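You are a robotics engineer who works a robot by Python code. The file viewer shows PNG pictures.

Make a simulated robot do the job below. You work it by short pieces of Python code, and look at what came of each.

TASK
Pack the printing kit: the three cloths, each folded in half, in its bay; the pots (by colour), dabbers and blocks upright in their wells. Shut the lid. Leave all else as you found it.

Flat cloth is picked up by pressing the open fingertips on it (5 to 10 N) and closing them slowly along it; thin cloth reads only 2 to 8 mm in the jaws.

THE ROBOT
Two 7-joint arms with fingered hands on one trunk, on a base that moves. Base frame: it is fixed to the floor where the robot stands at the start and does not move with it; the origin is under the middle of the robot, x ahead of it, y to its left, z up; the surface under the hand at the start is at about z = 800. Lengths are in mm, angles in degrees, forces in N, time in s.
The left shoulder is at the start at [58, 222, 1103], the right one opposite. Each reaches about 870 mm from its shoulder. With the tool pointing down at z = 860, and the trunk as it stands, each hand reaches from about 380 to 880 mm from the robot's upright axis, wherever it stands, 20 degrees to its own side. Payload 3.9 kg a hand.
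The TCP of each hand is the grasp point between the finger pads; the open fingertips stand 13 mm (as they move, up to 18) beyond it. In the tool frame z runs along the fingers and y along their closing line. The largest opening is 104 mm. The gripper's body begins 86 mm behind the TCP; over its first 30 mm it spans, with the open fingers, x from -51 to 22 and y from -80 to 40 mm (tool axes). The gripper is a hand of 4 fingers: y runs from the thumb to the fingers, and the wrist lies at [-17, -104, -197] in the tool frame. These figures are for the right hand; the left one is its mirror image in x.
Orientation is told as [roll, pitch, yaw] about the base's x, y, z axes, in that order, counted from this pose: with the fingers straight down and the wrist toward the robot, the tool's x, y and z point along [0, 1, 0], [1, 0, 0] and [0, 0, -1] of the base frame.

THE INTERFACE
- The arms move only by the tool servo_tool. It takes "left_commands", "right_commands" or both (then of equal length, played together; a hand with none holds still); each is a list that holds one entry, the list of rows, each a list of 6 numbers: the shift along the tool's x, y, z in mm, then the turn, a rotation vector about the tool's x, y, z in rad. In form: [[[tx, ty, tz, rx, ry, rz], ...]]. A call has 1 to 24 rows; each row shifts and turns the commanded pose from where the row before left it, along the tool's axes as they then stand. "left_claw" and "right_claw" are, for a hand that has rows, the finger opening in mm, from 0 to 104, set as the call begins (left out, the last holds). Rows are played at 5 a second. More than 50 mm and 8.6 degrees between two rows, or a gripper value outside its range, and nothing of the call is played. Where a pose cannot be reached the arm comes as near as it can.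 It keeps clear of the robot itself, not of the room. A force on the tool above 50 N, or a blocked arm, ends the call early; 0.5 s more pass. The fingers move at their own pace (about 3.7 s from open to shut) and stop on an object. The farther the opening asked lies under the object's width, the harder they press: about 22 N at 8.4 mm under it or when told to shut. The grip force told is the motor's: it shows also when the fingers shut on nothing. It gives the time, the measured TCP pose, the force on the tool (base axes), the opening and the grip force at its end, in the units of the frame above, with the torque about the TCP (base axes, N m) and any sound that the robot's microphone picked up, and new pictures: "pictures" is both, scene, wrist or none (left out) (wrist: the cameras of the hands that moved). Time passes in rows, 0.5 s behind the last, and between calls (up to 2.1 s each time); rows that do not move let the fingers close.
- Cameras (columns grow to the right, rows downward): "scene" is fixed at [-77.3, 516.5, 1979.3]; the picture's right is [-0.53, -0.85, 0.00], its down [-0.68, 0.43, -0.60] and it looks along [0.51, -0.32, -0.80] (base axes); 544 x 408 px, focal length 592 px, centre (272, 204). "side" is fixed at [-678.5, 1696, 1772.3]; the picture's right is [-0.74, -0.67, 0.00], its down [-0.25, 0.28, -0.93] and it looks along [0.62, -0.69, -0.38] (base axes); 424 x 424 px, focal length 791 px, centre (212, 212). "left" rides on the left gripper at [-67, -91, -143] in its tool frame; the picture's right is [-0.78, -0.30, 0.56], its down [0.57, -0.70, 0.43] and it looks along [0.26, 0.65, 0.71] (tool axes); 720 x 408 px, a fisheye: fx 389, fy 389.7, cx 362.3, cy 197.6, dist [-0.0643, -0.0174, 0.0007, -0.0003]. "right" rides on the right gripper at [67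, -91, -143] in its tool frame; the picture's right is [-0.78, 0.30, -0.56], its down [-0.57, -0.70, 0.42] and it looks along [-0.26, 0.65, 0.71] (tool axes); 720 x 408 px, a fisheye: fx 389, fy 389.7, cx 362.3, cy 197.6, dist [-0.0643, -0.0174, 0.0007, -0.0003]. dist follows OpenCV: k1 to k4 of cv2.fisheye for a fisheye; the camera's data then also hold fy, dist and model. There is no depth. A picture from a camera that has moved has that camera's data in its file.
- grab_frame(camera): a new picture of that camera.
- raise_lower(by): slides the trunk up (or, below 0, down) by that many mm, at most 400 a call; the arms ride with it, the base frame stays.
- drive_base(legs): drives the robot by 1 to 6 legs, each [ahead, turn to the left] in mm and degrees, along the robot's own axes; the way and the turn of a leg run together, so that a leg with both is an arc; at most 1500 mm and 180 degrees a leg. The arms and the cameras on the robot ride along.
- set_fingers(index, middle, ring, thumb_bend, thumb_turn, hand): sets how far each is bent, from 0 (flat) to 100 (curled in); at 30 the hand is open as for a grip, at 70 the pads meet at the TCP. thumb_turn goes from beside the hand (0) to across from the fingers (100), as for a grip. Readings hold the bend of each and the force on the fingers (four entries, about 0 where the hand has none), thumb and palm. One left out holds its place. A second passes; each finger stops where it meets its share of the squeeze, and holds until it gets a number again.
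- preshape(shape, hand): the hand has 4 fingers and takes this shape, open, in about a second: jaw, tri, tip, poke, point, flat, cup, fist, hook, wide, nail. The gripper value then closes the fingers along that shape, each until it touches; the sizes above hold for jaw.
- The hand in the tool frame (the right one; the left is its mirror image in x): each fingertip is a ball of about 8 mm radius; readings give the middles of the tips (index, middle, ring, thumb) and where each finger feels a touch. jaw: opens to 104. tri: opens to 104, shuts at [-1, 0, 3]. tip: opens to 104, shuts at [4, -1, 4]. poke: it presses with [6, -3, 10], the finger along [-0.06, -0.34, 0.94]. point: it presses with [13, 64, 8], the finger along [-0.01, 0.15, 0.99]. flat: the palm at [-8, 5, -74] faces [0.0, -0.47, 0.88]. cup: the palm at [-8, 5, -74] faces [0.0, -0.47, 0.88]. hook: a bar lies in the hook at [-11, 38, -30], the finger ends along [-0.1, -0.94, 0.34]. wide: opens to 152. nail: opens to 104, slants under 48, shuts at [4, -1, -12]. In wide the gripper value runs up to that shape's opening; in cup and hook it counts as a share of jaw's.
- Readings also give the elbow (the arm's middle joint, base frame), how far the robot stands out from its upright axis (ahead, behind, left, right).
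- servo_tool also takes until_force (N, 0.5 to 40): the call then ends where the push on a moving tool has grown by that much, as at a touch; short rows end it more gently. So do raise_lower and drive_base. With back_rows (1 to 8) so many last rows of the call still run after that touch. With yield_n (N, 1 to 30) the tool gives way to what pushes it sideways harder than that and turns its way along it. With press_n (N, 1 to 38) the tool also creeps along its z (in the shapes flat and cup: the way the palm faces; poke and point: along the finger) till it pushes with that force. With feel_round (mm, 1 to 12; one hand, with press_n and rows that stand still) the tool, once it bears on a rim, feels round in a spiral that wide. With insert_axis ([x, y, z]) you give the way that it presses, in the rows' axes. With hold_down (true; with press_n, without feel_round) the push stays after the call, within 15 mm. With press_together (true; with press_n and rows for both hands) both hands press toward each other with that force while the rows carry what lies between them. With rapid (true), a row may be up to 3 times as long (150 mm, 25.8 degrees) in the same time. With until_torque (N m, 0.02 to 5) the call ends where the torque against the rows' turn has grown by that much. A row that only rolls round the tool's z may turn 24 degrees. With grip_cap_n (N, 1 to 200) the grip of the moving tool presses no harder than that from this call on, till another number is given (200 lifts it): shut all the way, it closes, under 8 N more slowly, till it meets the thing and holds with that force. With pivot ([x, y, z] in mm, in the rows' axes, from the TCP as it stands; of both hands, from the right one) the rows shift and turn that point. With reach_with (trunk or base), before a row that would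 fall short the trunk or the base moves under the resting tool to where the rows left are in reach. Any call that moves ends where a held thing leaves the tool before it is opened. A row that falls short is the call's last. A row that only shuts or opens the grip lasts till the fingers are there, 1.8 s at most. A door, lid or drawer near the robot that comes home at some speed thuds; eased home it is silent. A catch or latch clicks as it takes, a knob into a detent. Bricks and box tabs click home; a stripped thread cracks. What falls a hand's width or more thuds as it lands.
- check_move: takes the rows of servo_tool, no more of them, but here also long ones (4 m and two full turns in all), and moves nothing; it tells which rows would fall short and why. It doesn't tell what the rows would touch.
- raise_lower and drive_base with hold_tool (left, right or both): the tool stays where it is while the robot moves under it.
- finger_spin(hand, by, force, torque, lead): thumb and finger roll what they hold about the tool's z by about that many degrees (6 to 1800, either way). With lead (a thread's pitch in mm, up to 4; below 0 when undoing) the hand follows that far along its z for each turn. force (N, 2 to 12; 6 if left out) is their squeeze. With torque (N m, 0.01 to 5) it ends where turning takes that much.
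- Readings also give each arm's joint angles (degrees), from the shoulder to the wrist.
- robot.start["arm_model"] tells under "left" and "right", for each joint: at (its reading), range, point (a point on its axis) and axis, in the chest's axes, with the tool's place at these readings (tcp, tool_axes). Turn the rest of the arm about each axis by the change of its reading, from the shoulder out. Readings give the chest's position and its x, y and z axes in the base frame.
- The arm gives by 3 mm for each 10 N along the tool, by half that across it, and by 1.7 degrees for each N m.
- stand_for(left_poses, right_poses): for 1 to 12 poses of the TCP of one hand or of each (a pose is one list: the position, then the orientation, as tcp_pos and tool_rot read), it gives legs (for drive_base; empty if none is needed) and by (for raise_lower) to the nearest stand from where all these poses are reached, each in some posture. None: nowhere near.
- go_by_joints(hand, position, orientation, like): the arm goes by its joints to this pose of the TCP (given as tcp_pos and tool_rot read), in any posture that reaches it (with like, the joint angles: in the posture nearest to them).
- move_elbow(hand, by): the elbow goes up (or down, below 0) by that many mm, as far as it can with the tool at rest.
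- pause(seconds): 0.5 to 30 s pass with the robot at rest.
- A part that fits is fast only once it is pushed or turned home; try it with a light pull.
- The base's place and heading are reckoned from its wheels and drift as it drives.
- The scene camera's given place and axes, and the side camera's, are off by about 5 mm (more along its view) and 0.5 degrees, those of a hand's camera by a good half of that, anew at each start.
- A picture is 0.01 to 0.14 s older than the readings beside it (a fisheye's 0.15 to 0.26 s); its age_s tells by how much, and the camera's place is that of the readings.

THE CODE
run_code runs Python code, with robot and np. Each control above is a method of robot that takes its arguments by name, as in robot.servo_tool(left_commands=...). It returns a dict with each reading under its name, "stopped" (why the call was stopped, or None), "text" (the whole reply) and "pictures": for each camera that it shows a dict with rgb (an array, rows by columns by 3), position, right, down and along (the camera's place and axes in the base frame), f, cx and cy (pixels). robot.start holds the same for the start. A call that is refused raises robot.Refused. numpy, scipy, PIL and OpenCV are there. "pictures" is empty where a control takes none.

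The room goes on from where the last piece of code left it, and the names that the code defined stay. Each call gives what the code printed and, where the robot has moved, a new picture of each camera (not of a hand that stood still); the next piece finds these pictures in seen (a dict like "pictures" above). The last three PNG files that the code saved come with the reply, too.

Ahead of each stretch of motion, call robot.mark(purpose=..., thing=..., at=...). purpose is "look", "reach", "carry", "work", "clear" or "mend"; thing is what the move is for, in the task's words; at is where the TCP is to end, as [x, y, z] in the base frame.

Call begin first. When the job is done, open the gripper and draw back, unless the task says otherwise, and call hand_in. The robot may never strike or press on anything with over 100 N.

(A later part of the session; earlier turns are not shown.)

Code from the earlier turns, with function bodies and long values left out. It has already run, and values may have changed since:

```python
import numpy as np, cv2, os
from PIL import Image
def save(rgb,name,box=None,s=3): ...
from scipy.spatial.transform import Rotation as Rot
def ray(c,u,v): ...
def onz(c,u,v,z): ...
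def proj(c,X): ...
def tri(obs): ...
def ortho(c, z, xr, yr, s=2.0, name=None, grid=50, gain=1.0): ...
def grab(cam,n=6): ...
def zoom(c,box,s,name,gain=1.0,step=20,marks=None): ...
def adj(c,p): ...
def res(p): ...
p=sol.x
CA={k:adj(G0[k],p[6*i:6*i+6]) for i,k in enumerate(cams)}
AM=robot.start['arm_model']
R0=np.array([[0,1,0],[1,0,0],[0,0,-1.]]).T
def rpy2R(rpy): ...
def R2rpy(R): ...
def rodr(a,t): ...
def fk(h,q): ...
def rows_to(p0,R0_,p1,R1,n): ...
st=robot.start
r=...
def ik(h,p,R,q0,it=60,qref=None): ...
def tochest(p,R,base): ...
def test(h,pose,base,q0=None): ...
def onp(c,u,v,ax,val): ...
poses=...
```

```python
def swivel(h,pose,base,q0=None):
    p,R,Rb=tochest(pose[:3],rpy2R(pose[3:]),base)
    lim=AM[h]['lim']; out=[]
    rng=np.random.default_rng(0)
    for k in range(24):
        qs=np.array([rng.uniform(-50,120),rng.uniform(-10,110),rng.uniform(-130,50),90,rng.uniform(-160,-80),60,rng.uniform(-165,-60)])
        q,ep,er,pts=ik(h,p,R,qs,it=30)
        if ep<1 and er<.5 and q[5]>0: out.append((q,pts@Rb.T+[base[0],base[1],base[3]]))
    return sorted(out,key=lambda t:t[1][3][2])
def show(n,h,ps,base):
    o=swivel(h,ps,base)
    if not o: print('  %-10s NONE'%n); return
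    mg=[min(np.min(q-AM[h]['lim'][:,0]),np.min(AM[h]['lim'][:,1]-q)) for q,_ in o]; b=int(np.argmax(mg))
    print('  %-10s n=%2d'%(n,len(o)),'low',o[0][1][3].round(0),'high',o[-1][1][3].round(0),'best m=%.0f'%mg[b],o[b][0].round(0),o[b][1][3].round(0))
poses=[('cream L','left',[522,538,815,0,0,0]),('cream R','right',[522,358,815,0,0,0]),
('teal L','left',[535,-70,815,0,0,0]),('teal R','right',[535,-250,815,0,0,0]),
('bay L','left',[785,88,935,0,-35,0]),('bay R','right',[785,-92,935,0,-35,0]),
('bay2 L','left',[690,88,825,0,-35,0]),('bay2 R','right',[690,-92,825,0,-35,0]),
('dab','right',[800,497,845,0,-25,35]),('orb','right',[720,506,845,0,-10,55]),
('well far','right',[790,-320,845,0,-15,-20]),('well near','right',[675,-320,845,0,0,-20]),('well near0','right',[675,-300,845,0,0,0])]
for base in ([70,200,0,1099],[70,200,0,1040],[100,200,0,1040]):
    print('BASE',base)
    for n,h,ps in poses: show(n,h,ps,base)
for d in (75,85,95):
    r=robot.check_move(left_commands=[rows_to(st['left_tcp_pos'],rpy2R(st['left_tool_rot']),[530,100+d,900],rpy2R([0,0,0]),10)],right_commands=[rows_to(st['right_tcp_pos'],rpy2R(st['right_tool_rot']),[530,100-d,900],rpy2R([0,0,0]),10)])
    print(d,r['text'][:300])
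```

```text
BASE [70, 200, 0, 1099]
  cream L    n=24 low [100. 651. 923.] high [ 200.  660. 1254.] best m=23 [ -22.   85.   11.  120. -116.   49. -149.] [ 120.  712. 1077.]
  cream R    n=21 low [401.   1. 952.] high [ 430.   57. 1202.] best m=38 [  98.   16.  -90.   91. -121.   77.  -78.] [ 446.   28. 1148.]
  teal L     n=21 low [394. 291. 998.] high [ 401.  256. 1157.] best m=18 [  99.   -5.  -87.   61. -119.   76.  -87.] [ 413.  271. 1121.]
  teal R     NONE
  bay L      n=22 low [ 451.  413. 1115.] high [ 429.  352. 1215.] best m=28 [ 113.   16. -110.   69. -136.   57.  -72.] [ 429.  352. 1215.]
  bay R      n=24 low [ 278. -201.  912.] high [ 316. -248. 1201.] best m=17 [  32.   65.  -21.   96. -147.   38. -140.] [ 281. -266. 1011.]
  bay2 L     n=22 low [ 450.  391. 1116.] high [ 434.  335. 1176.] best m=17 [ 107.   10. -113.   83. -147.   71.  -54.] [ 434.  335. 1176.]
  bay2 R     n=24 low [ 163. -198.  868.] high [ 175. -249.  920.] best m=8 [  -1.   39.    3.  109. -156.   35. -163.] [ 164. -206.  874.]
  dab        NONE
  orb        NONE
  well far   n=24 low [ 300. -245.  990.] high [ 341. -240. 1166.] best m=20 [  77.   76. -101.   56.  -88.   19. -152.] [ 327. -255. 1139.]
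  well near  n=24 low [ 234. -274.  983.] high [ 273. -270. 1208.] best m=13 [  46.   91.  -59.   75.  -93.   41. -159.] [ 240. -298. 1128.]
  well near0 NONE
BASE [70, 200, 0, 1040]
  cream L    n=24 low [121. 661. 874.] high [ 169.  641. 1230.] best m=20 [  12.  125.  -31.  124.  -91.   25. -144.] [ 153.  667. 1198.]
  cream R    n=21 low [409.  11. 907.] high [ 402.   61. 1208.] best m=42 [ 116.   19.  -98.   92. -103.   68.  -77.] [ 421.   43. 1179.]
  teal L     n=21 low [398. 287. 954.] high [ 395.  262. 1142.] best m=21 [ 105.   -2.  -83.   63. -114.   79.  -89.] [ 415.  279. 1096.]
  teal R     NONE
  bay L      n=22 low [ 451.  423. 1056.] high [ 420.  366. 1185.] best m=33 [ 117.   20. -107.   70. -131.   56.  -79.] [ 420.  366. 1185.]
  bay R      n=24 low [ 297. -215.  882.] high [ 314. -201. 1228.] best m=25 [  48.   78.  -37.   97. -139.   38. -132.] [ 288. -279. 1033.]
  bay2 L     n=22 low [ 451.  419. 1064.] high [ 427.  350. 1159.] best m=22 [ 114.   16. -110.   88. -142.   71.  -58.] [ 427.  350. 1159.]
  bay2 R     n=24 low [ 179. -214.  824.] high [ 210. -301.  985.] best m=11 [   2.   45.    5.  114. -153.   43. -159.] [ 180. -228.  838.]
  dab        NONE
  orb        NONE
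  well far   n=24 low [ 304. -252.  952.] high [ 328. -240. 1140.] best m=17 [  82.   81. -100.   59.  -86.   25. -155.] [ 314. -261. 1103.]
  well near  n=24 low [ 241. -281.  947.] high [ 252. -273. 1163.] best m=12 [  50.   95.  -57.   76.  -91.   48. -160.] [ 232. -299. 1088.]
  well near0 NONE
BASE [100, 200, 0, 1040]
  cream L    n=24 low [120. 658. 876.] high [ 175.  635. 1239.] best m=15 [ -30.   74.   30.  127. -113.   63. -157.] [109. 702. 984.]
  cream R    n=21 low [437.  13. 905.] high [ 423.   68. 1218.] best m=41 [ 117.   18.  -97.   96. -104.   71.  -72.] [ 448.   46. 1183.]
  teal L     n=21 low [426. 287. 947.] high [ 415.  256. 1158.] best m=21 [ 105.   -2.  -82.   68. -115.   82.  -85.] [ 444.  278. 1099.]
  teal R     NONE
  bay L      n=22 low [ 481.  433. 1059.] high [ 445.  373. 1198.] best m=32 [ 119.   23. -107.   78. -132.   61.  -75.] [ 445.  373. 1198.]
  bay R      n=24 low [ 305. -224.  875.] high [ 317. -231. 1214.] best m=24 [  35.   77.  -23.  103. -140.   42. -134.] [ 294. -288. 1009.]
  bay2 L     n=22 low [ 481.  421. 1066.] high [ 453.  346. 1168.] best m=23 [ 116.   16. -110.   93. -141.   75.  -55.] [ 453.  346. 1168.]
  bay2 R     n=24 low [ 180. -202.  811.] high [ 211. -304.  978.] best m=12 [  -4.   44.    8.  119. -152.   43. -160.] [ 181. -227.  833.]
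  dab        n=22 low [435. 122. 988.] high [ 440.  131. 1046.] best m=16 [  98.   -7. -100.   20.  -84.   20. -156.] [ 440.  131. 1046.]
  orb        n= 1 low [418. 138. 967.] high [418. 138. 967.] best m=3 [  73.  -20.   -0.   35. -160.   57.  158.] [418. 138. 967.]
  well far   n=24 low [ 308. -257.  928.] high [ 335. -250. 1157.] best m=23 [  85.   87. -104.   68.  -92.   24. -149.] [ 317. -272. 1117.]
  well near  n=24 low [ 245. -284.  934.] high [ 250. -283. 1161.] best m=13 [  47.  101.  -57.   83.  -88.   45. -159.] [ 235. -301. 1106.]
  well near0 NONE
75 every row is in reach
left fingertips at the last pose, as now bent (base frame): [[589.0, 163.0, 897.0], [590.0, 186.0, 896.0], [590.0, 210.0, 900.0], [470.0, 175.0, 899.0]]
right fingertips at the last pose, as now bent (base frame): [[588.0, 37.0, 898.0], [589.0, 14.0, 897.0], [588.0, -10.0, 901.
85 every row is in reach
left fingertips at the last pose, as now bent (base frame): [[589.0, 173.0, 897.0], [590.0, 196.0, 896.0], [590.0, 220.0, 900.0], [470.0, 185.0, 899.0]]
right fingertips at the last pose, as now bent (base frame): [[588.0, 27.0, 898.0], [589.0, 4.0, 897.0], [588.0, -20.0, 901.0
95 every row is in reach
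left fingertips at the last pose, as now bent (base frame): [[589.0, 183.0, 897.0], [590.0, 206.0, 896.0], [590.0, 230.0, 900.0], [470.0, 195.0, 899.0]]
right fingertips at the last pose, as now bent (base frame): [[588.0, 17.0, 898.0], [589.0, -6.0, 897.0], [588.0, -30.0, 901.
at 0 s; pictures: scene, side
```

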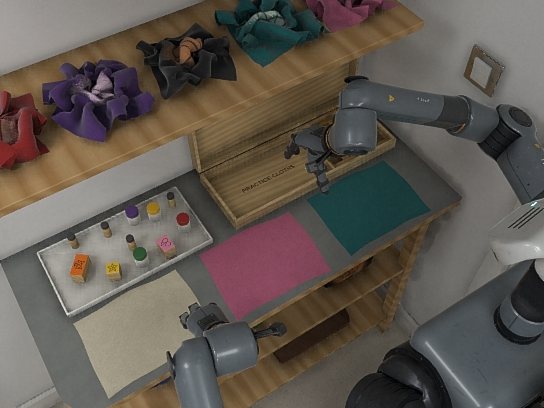

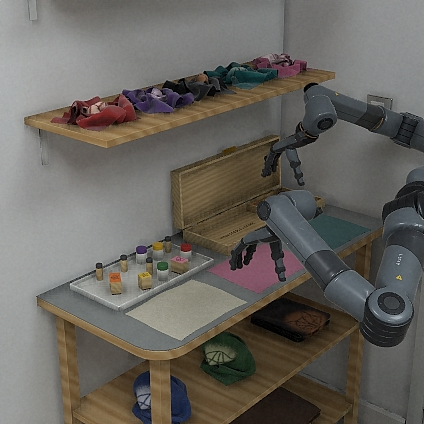

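```python
poses=[('cream R','right',[522,360,815,0,0,0]),('cream L','left',[522,536,815,0,0,0]),
('teal L','left',[535,-70,815,0,0,0]),('teal R0','right',[535,-245,815,0,0,0]),('teal R-8','right',[535,-245,815,0,0,-8]),('teal Rr','right',[535,-245,815,-6,0,0]),('teal Rr-8','right',[535,-245,815,-6,0,-8]),
('bay L','left',[785,88,935,0,-35,0]),('bay R','right',[785,-92,935,0,-35,0]),
('bay2 L','left',[690,88,825,0,-35,0]),('bay2 R','right',[690,-92,825,0,-35,0])]
print(rpy2R([-6,0,0])[:,2])
for base in ([70,230,-12,1099],[50,200,-12,1099],[70,230,-12,1050],[50,250,-25,1080]):
    print('BASE',base)
    for n,h,ps in poses: show(n,h,ps,base)
```

```text
[ 0.  -0.1 -1. ]
BASE [70, 230, -12, 1099]
  cream R    n=21 low [355.   8. 953.] high [ 390.   54. 1193.] best m=31 [  90.    8.  -82.   87. -130.   80.  -89.] [ 403.   12. 1102.]
  cream L    n=24 low [101. 653. 924.] high [ 250.  632. 1301.] best m=16 [ -48.   68.   35.  128. -122.   54. -151.] [ 118.  716. 1051.]
  teal L     n=22 low [430. 292. 990.] high [ 434.  252. 1167.] best m=28 [  91.    5.  -81.   66. -127.   84.  -84.] [ 455.  278. 1099.]
  teal R0    NONE
  teal R-8   n=24 low [  88. -283. 1020.] high [ 159. -269. 1221.] best m=11 [  84.   97. -108.   99.  -90.   25. -161.] [ 134. -284. 1182.]
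  teal Rr    n=23 low [ 115. -293. 1134.] high [ 161. -269. 1221.] best m=4 [  86.   96. -110.  100.  -92.   25. -168.] [ 138. -283. 1184.]
  teal Rr-8  n=24 low [  93. -271.  987.] high [ 171. -264. 1230.] best m=23 [  87.   95. -109.  102. -104.   30. -149.] [ 143. -282. 1187.]
  bay L      n=22 low [ 494.  428. 1118.] high [ 465.  360. 1232.] best m=28 [ 113.   28. -114.   78. -136.   63.  -68.] [ 465.  360. 1232.]
  bay R      n=24 low [ 264. -194.  951.] high [ 300. -208. 1202.] best m=22 [  50.   54.  -38.   82. -142.   32. -147.] [ 266. -233. 1021.]
  bay2 L     n=21 low [ 493.  395. 1114.] high [ 471.  329. 1187.] best m=20 [ 107.   20. -117.   89. -144.   77.  -51.] [ 471.  329. 1187.]
  bay2 R     n=24 low [ 158. -185.  881.] high [ 176. -246.  959.] best m=11 [  17.   43.  -16.   98. -153.   31. -159.] [ 162. -207.  902.]
BASE [50, 200, -12, 1099]
  cream R    n=21 low [340.   9. 968.] high [ 368.   48. 1179.] best m=25 [  98.    2.  -87.   76. -121.   72.  -89.] [ 379.   23. 1130.]
  cream L    n=24 low [ 93. 651. 960.] high [ 242.  594. 1304.] best m=19 [  33.  128.  -67.  125. -110.   18. -128.] [ 194.  648. 1254.]
  teal L     n=22 low [420. 291. 981.] high [ 429.  247. 1177.] best m=34 [  96.   11.  -89.   71. -119.   78.  -82.] [ 446.  268. 1130.]
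  teal R0    n= 3 low [ 119. -321. 1139.] high [ 121. -320. 1146.] best m=2 [  55.   92.  -73.   98.  -91.   32. -170.] [ 119. -321. 1139.]
  teal R-8   n=24 low [  91. -295.  974.] high [ 166. -291. 1226.] best m=21 [  85.   92. -106.  100.  -97.   28. -151.] [ 138. -312. 1180.]
  teal Rr    n=24 low [  98. -318. 1042.] high [ 174. -286. 1234.] best m=15 [ 105.   87. -130.   99.  -94.   22. -157.] [ 159. -298. 1213.]
  teal Rr-8  n=24 low [  98. -290.  964.] high [ 180. -283. 1237.] best m=31 [  88.   90. -107.  102. -109.   34. -141.] [ 148. -309. 1185.]
  bay L      n=22 low [ 473.  419. 1126.] high [ 448.  350. 1234.] best m=26 [ 113.   32. -116.   79. -138.   59.  -68.] [ 448.  350. 1234.]
  bay R      n=23 low [ 266. -191.  939.] high [ 307. -203. 1216.] best m=18 [  59.   52.  -48.   79. -146.   32. -138.] [ 273. -250. 1045.]
  bay2 L     n=22 low [ 474.  387. 1126.] high [ 457.  322. 1191.] best m=17 [ 106.   24. -118.   91. -147.   74.  -50.] [ 457.  322. 1191.]
  bay2 R     n=24 low [ 161. -192.  871.] high [ 171. -239.  916.] best m=6 [  19.   34.  -14.   96. -158.   34. -163.] [ 163. -204.  880.]
BASE [70, 230, -12, 1050]
  cream R    n=21 low [360.  16. 914.] high [ 381.   46. 1178.] best m=34 [ 103.   11.  -84.   88. -117.   76.  -87.] [ 400.   18. 1118.]
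  cream L    n=24 low [121. 659. 875.] high [ 198.  632. 1262.] best m=14 [ -52.   71.   46.  130. -114.   58. -151.] [ 118.  719. 1025.]
  teal L     n=22 low [437. 289. 958.] high [ 433.  261. 1149.] best m=30 [ 102.    7.  -87.   68. -113.   81.  -83.] [ 451.  275. 1109.]
  teal R0    NONE
  teal R-8   n=23 low [  90. -285.  978.] high [ 128. -273. 1173.] best m=8 [  45.   99.  -57.  101.  -91.   38. -164.] [ 103. -290. 1108.]
  teal Rr    NONE
  teal Rr-8  n=24 low [  97. -280.  960.] high [ 146. -241. 1201.] best m=17 [ 109.   98. -127.  103.  -96.   32. -155.] [ 130. -275. 1165.]
  bay L      n=23 low [ 494.  437. 1067.] high [ 458.  374. 1206.] best m=32 [ 117.   32. -112.   79. -132.   62.  -73.] [ 458.  374. 1206.]
  bay R      n=22 low [ 276. -194.  915.] high [ 295. -187. 1203.] best m=29 [  68.   64.  -59.   83. -135.   30. -134.] [ 272. -245. 1057.]
  bay2 L     n=22 low [ 494.  419. 1072.] high [ 466.  345. 1172.] best m=23 [ 112.   24. -114.   93. -141.   77.  -54.] [ 466.  345. 1172.]
  bay2 R     n=24 low [ 168. -194.  843.] high [ 197. -275. 1001.] best m=14 [  20.   47.  -14.  102. -150.   37. -157.] [ 170. -222.  872.]
BASE [50, 250, -25, 1080]
  cream R    n=21 low [289.  29. 946.] high [ 318.   62. 1179.] best m=21 [ 100.   -2.  -83.   76. -121.   69.  -98.] [ 331.   27. 1114.]
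  cream L    n=16 low [100. 658. 936.] high [ 107.  699. 1026.] best m=11 [ -55.   45.   49.  133. -122.   63. -161.] [101. 683. 983.]
  teal L     n=22 low [455. 289. 967.] high [ 454.  247. 1175.] best m=41 [ 108.   18. -106.   72. -101.   71.  -74.] [ 454.  247. 1175.]
  teal R0    NONE
  teal R-8   n=23 low [  96. -271. 1085.] high [ 106. -268. 1122.] best m=2 [  71.   73.  -82.   83.  -90.   38. -170.] [ 101. -270. 1107.]
  teal Rr    NONE
  teal Rr-8  n=24 low [  91. -263. 1018.] high [ 152. -230. 1210.] best m=11 [  85.   73.  -98.   86.  -94.   35. -161.] [ 118. -262. 1143.]
  bay L      n=23 low [323. 259. 863.] high [ 459.  334. 1258.] best m=28 [ 114.   44. -119.   86. -136.   65.  -67.] [ 480.  366. 1233.]
  bay R      n=23 low [271. -22. 923.] high [ 280. -119. 1196.] best m=42 [  94.   39.  -96.   56. -118.   10. -130.] [ 264. -166. 1139.]
  bay2 L     n=22 low [228. 309. 813.] high [ 487.  325. 1191.] best m=22 [ 107.   34. -121.   97. -142.   79.  -49.] [ 487.  325. 1191.]
  bay2 R     n=24 low [194.  46. 846.] high [ 181. -229. 1021.] best m=17 [  44.   40.  -40.   81. -147.   25. -154.] [ 160. -203.  939.]
at 0 s; pictures: none, as the robot has not moved
```

```python
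from scipy.interpolate import PchipInterpolator
from scipy.spatial.transform import Slerp
print('wall',onp(CA['side'],993/3.5,100/3.5,0,866),onz(CA['scene'],1255/3,975/3,80))
ST=dict(robot.start)
def upd(r,show=True):
    global ST,LAST
    LAST=r
    for k,v in r.items():
        if k not in('pictures','text'): ST[k]=v
    if show:
        print('t',r.get('time_s'),'stopped:',r.get('stopped'),'base',ST['robot x, y, heading'],'chest z',ST['chest position'][2],'out',ST['stands out'])
        for h in('left','right'):
            print(' ',h,ST[h+'_tcp_pos'],ST[h+'_tool_rot'],'F',ST[h+'_wrist_force'],'w',ST[h+'_grip_width'],'gf',ST[h+'_gripper_force'],'\n      q',ST[h+'_joint angles'],'elb',ST[h+'_elbow'])
        extra=[l for l in r['text'].split('\n') if not any(l.startswith(s) for s in('left_','right_','time_s','trunk','robot x','stands','chest'))]
        if extra: print('  >>',' | '.join(extra)[:600])
    return r
def pose(h): return np.array(ST[h+'_tcp_pos'],float),rpy2R(ST[h+'_tool_rot'])
def plan(h,wps,start=None):
    p0,Rs=start if start is not None else pose(h)
    Ps=[p0];Rr=[Rs]
    for w in wps:
        Ps.append(np.array(w[:3],float)); Rr.append(rpy2R(w[3:6]) if len(w)>3 else Rr[-1])
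    d=[max(np.linalg.norm(Ps[i+1]-Ps[i]),np.degrees(Rot.from_matrix(Rr[i].T@Rr[i+1]).magnitude())*5.8,1e-3) for i in range(len(wps))]
    return np.array(Ps),Rr,np.array(d)
def sample(Ps,Rr,d,n,ease=True):
    s=np.r_[0,np.cumsum(d)]/np.sum(d)
    t=np.arange(n+1)/n
    if ease and n>=3:
        tt=(np.arange(n)+.5); v=np.minimum(1,np.minimum(tt,n-tt)/min(2.5,n/2.)+0.15); t=np.r_[0,np.cumsum(v)]/v.sum()
    t=np.clip(t,0,1); s[-1]=1
    pp=PchipInterpolator(s,Ps,axis=0)(t) if len(Ps)>2 else Ps[0]+np.outer(t,Ps[1]-Ps[0])
    RR=Slerp(s,Rot.from_matrix(np.array(Rr)))(t).as_matrix()
    return pp,RR
def torows(pp,RR):
    return [[float(x) for x in np.r_[RR[i].T@(pp[i+1]-pp[i]),Rot.from_matrix(RR[i].T@RR[i+1]).as_rotvec()]] for i in range(len(pp)-1)]
def mk(left=None,right=None,step=38,n=None,hold=0,ease=True):
    pl={h:plan(h,w) for h,w in(('left',left),('right',right)) if w}
    if len(pl)==2 and len(left)==len(right):
        dd=np.maximum(pl['left'][2],pl['right'][2]); pl={h:(v[0],v[1],dd) for h,v in pl.items()}
    N=n or max(1,int(np.ceil(max(v[2].sum() for v in pl.values())/step)))
    while True:
        sm={h:sample(*v,N,ease) for h,v in pl.items()}; rows={h:torows(*v) for h,v in sm.items()}
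        a=np.vstack(list(rows.values()))
        if np.linalg.norm(a[:,:3],axis=1).max()<=(min(step*1.15,49) if n is None else 49) and np.degrees(np.linalg.norm(a[:,3:],axis=1)).max()<=8.4: break
        N+=1
    assert N+hold<=24,('rows',N)
    global PATH; PATH=sm
    return {h+'_commands':[r+[[0.]*6]*hold] for h,r in rows.items()}
def chk(**k):
    r=robot.check_move(**mk(**k)); t=r['text'].split('\n'); print('check:',[x for x in t if 'fingertips' not in x]); return 'every row is in reach' in r['text']
def go(left=None,right=None,step=38,n=None,hold=0,ease=True,show=True,**kw):
    return upd(robot.servo_tool(**mk(left,right,step,n,hold,ease),**kw),show)
robot.mark(purpose='reach',thing='pink cloth',at=[527,145,900])
r=upd(robot.drive_base(legs=[[20,77],[191,0]]))
```

```text
wall [ 866.  -373.6 1355.8] [ 403.9 -406.6   80. ]
t 5.0 stopped: None base [53.5, 194.7, 78.7] chest z 1099.1 out [630.0, 240.0, 540.0, 390.0]
  left [-211.0, 623.1, 923.1] [0.2, -0.1, 78.1] F [0.1, 0.1, -0.2] w 103.6 gf 0.1 
      q [-34.5, 59.9, 46.5, 136.1, -108.1, 77.3, -165.9] elb [-421.0, 255.9, 998.8]
  right [144.1, 743.2, 1026.3] [0.6, -0.2, 78.7] F [-0.4, -0.1, 0.1] w 103.6 gf 0.1 
      q [81.2, 40.9, -48.3, 96.0, -123.2, 96.5, -118.2] elb [436.0, 490.1, 1123.1]
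at 5 s; pictures: scene, right, left, side
```

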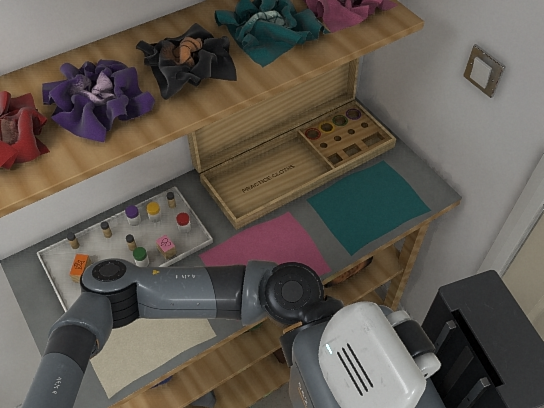

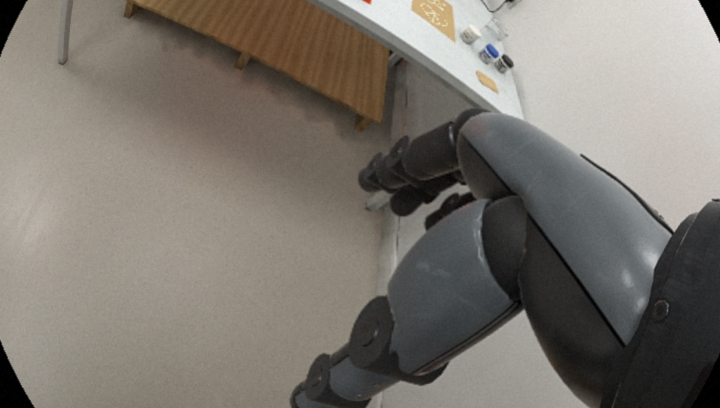

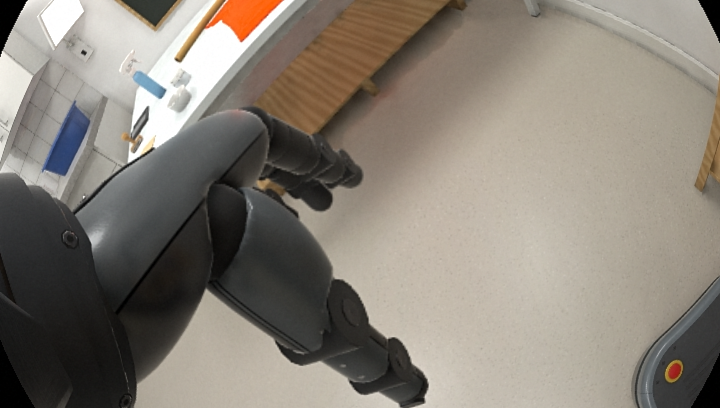

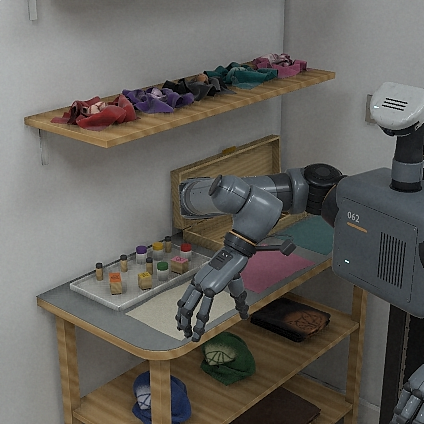

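```python
PS=p[0:6].copy(); PD=p[6:12].copy()
def gscene(n=8): return adj(grab('scene',n),PS)
def gside(n=6): return adj(grab('side',n),PD)
SC1=gscene(16)
zoom(SC1,(280,85,410,185),11,'a.png',1.6,10)
ortho(SC1,828,(620,850),(-380,-120),5,'b.png',grid=20,gain=1.6)
print(r['text'])
```

```text
time_s: 5.0
left_tcp_pos: [-211.0, 623.1, 923.1]
left_tool_rot: [0.2, -0.1, 78.1]
left_wrist_force: [0.1, 0.1, -0.2]
left_torque: [0.0, 0.0, 0.0]
left_grip_width: 103.6
left_gripper_force: 0.1
left_shape: jaw
left_bend: [30.0, 30.0, 30.0, 30.0, 98.0]
left_finger forces: [0.1, 0.1, 0.1, 0.1, 0.0, 0.0]
left_fingertips: [[-11.9, 59.0, 3.0], [11.0, 60.3, 3.2], [34.3, 60.3, -0.2], [0.6, -60.1, 0.6]]
left_joint angles: [-34.5, 59.9, 46.5, 136.1, -108.1, 77.3, -165.9]
left_elbow: [-421.0, 255.9, 998.8]
right_tcp_pos: [144.1, 743.2, 1026.3]
right_tool_rot: [0.6, -0.2, 78.7]
right_wrist_force: [-0.4, -0.1, 0.1]
right_torque: [0.0, -0.04, -0.02]
right_grip_width: 103.6
right_gripper_force: 0.1
right_shape: jaw
right_bend: [30.0, 30.0, 30.0, 30.0, 98.0]
right_finger forces: [0.0, 0.1, 0.0, 0.0, 0.0, 0.1]
right_fingertips: [[11.3, 58.4, 3.4], [-11.3, 59.8, 4.4], [-34.5, 60.2, 0.1], [-0.1, -59.5, 0.6]]
right_joint angles: [81.2, 40.9, -48.3, 96.0, -123.2, 96.5, -118.2]
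right_elbow: [436.0, 490.1, 1123.1]
trunk travel left (down, up): [-552.0, 388.0]
robot x, y, heading: [53.5, 194.7, 78.7]
stands out: [630.0, 240.0, 540.0, 390.0]
chest position: [52.7, 194.2, 1099.1]
chest axes: [[0.2002, 0.9798, 0.0023], [-0.9798, 0.2002, -0.0002], [-0.0007, -0.0022, 1.0]]
at 5 s; pictures: a.png, b.png
```

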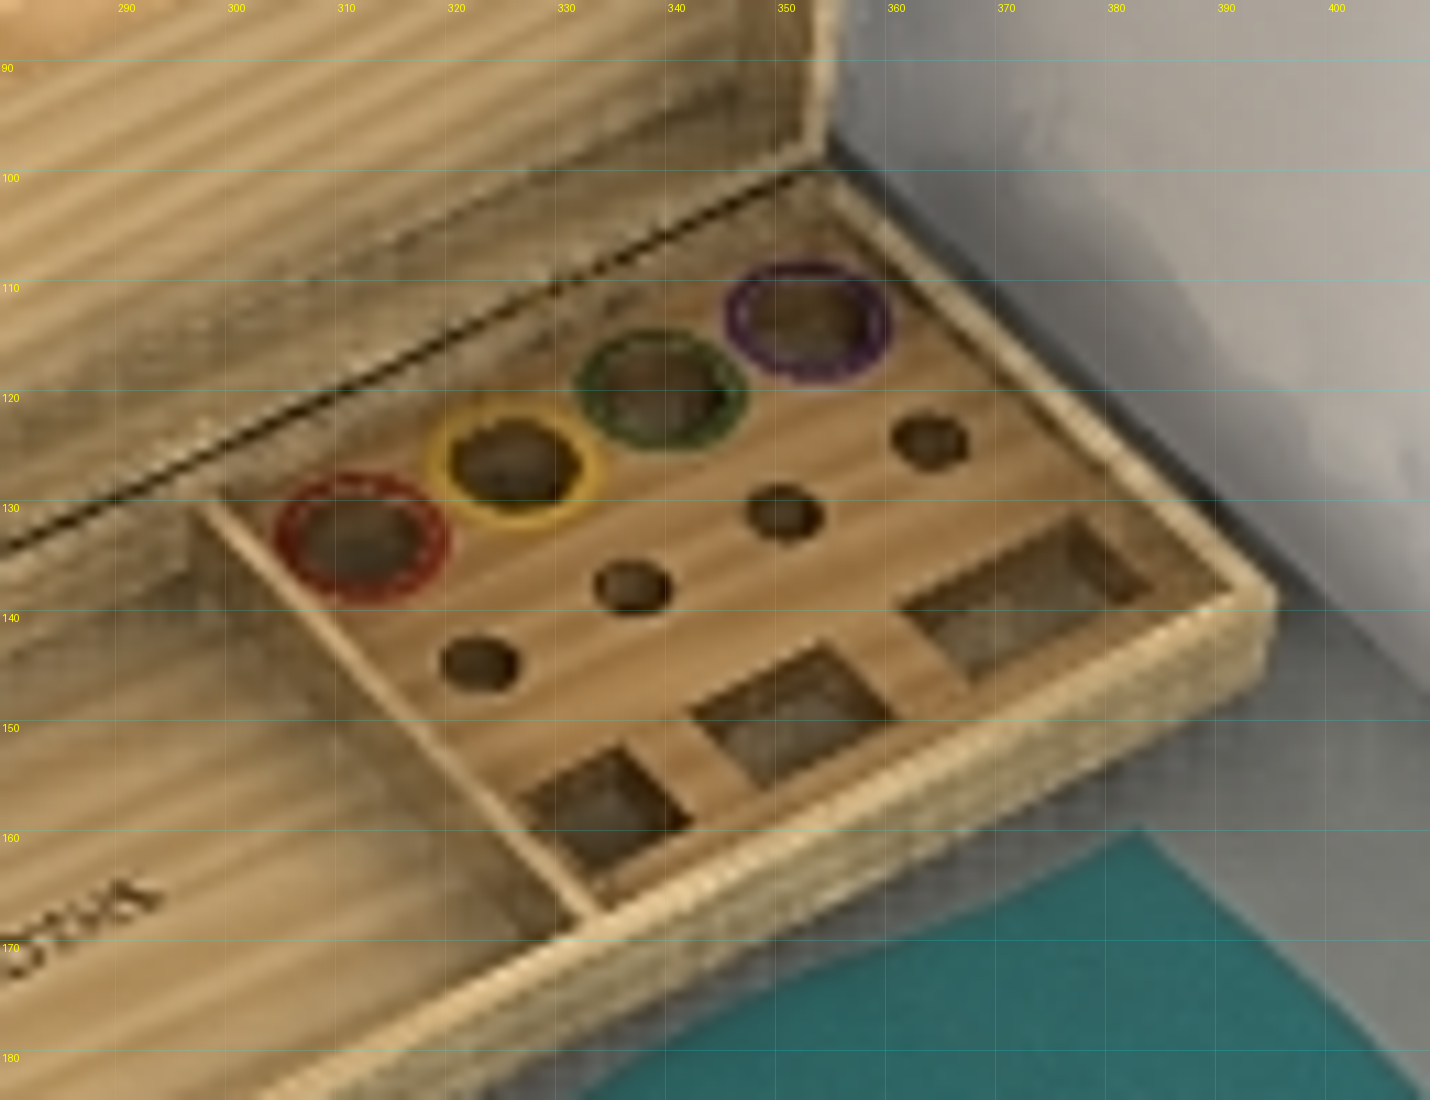

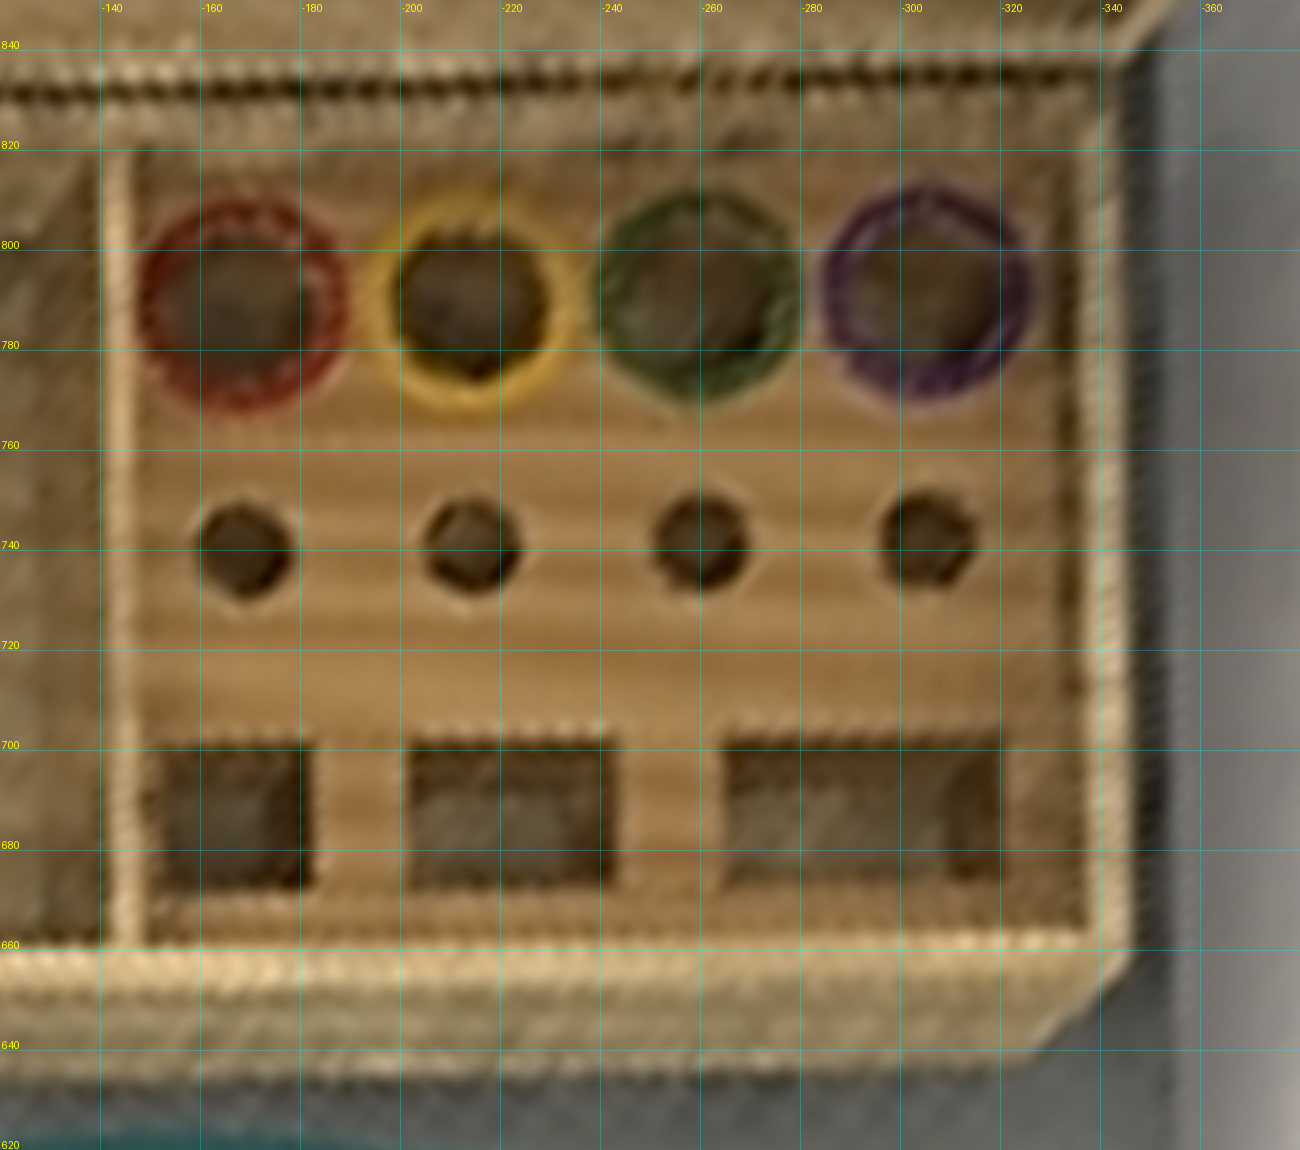

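```python
def viafinal(ps,bf):
    bx,by,bh=ST['robot x, y, heading']
    Rz=Rot.from_euler('z',bh-bf[2],degrees=True).as_matrix()
    q=Rz@(np.array(ps[:3],float)-[bf[0],bf[1],0])+[bx,by,0]
    return list(q)+list(R2rpy(Rz@rpy2R(ps[3:])))
bf=[58.4,219.2,-10]
Lr=viafinal([527,233,895,-2,0,0],bf); Rr_=viafinal([527,57,895,2,0,0],bf)
print(np.round(Lr),np.round(Rr_))
if chk(left=[Lr],right=[Rr_]):
    r=go(left=[Lr],right=[Rr_],left_claw=44,right_claw=44,n=9)
    print(ST['left_fingertips'],ST['right_fingertips'])
```

```text
[ 50. 663. 895.  -2.   0.  89.] [226. 659. 895.   2.   0.  89.]
check: ['every row is in reach']
t 7.2 stopped: None base [53.5, 194.7, 78.6] chest z 1099.3 out [560.0, 240.0, 500.0, 510.0]
  left [51.4, 664.9, 894.0] [-1.9, 0.1, 88.6] F [0.1, 0.2, 0.0] w 44.2 gf 0.1 
      q [45.3, 56.0, -36.0, 129.8, -136.4, 100.3, -106.8] elb [-309.2, 546.0, 1012.1]
  right [227.1, 661.3, 893.8] [2.0, 0.2, 88.7] F [0.1, 0.2, 0.0] w 43.9 gf 0.1 
      q [56.3, 65.0, -48.1, 122.0, -123.4, 76.2, -122.4] elb [540.1, 375.9, 1071.1]
  >> left joints allow a turn about the tool's z of: [50.0, -290.0] | right joints allow a turn about the tool's z of: [310.0, -30.0]
[[-9.6, 28.6, 4.0], [10.9, 29.8, 3.7], [31.3, 30.1, 0.0], [0.3, -31.8, 3.3]] [[9.4, 30.1, 4.7], [-11.4, 30.2, 4.0], [-31.5, 29.7, 0.6], [-0.6, -31.0, 3.1]]
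at 7 s; pictures: scene, right, left, side
```

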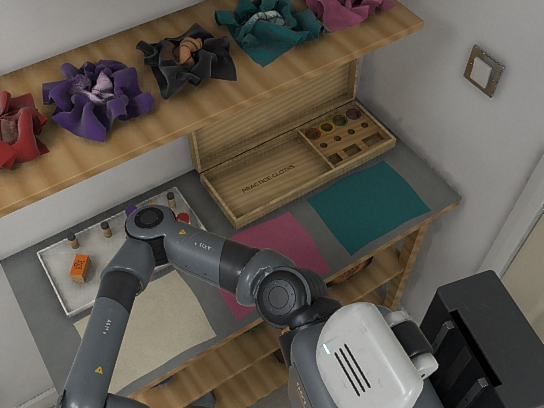

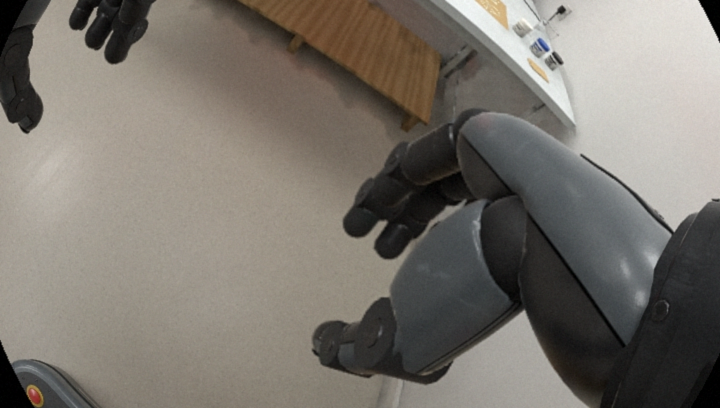

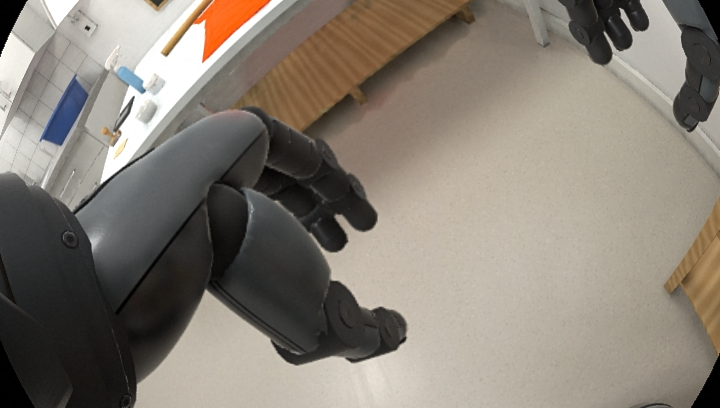

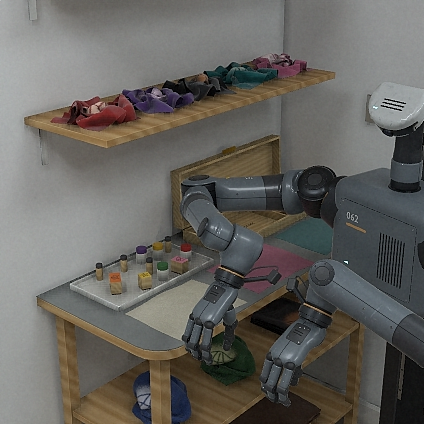

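```python
r=upd(robot.drive_base(legs=[[25,0],[0,-87.6]]))
```

```text
t 12.0 stopped: None base [57.2, 220.7, -10.8] chest z 1099.1 out [560.0, 240.0, 500.0, 510.0]
  left [527.1, 227.5, 893.5] [-1.9, 0.1, -0.8] F [-0.2, -0.1, 0.2] w 44.1 gf 0.0 
      q [45.3, 56.0, -36.1, 129.7, -136.4, 100.2, -106.9] elb [404.0, 587.2, 1011.9]
  right [524.2, 51.3, 893.6] [2.1, 0.2, -0.8] F [-0.1, -0.3, 0.2] w 43.9 gf 0.0 
      q [56.3, 65.0, -48.1, 122.2, -123.4, 76.2, -122.3] elb [243.1, -264.1, 1071.0]
at 12 s; pictures: scene, right, left, side
```

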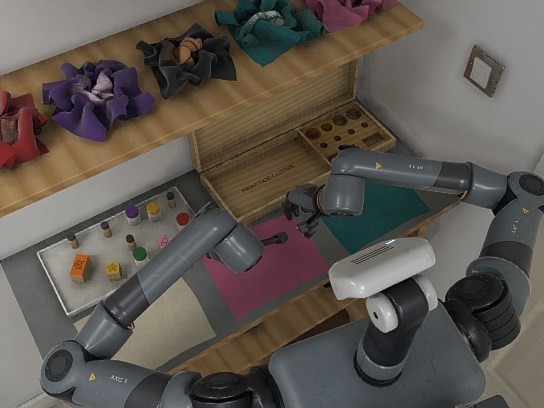

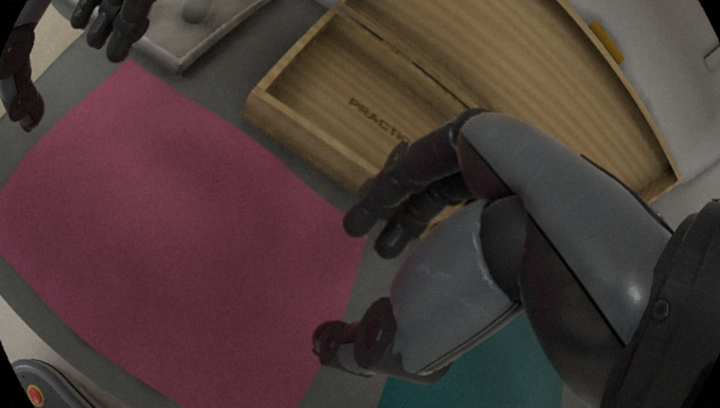

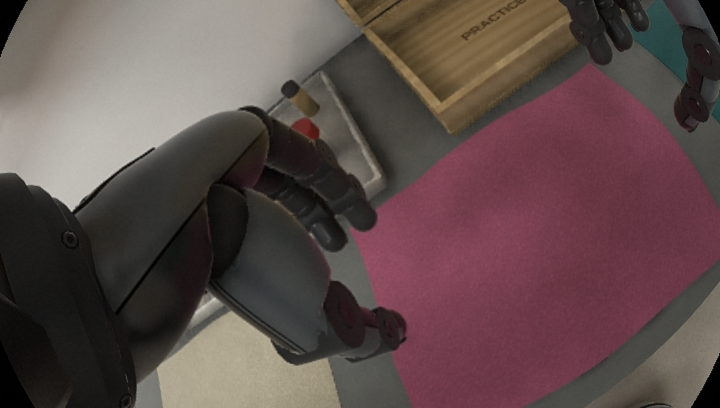

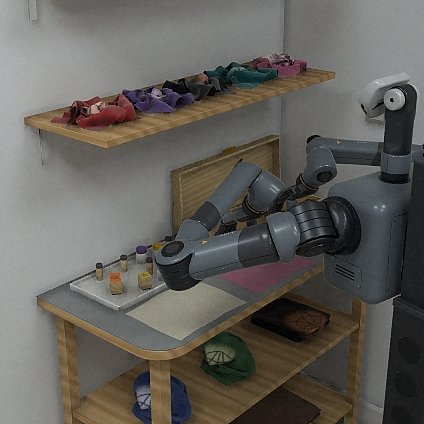

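```python
def tips(h):
    p_,R=pose(h); return np.array(ST[h+'_fingertips'])@R.T+p_
GL1=grab('left',6);GR1=grab('right',6)
ST1=dict(ST)
tp=np.vstack([tips('left'),tips('right')])
zoom(GL1,(0,0,720,408),2.2,'a.png',1.5,20,tp)
zoom(GR1,(0,0,720,408),2.2,'b.png',1.9,20,tp)
a=ortho(GL1,805,(400,860),(-100,350),1.7,'t1.png',gain=1.5);b=ortho(GR1,805,(400,860),(-100,350),1.7,'t2.png',gain=1.9)
def hcat(names,out):
    ims=[Image.open(n) for n in names]; W=sum(i.width for i in ims);H=max(i.height for i in ims)
    o=Image.new('RGB',(W,H));x=0
    for i in ims:o.paste(i,(x,0));x+=i.width
    o.save(out)
    for n in names:
        if n!=out: os.remove(n)
hcat(['t1.png','t2.png'],'c.png')
```

```text
at 12 s; pictures: a.png, b.png, c.png
```

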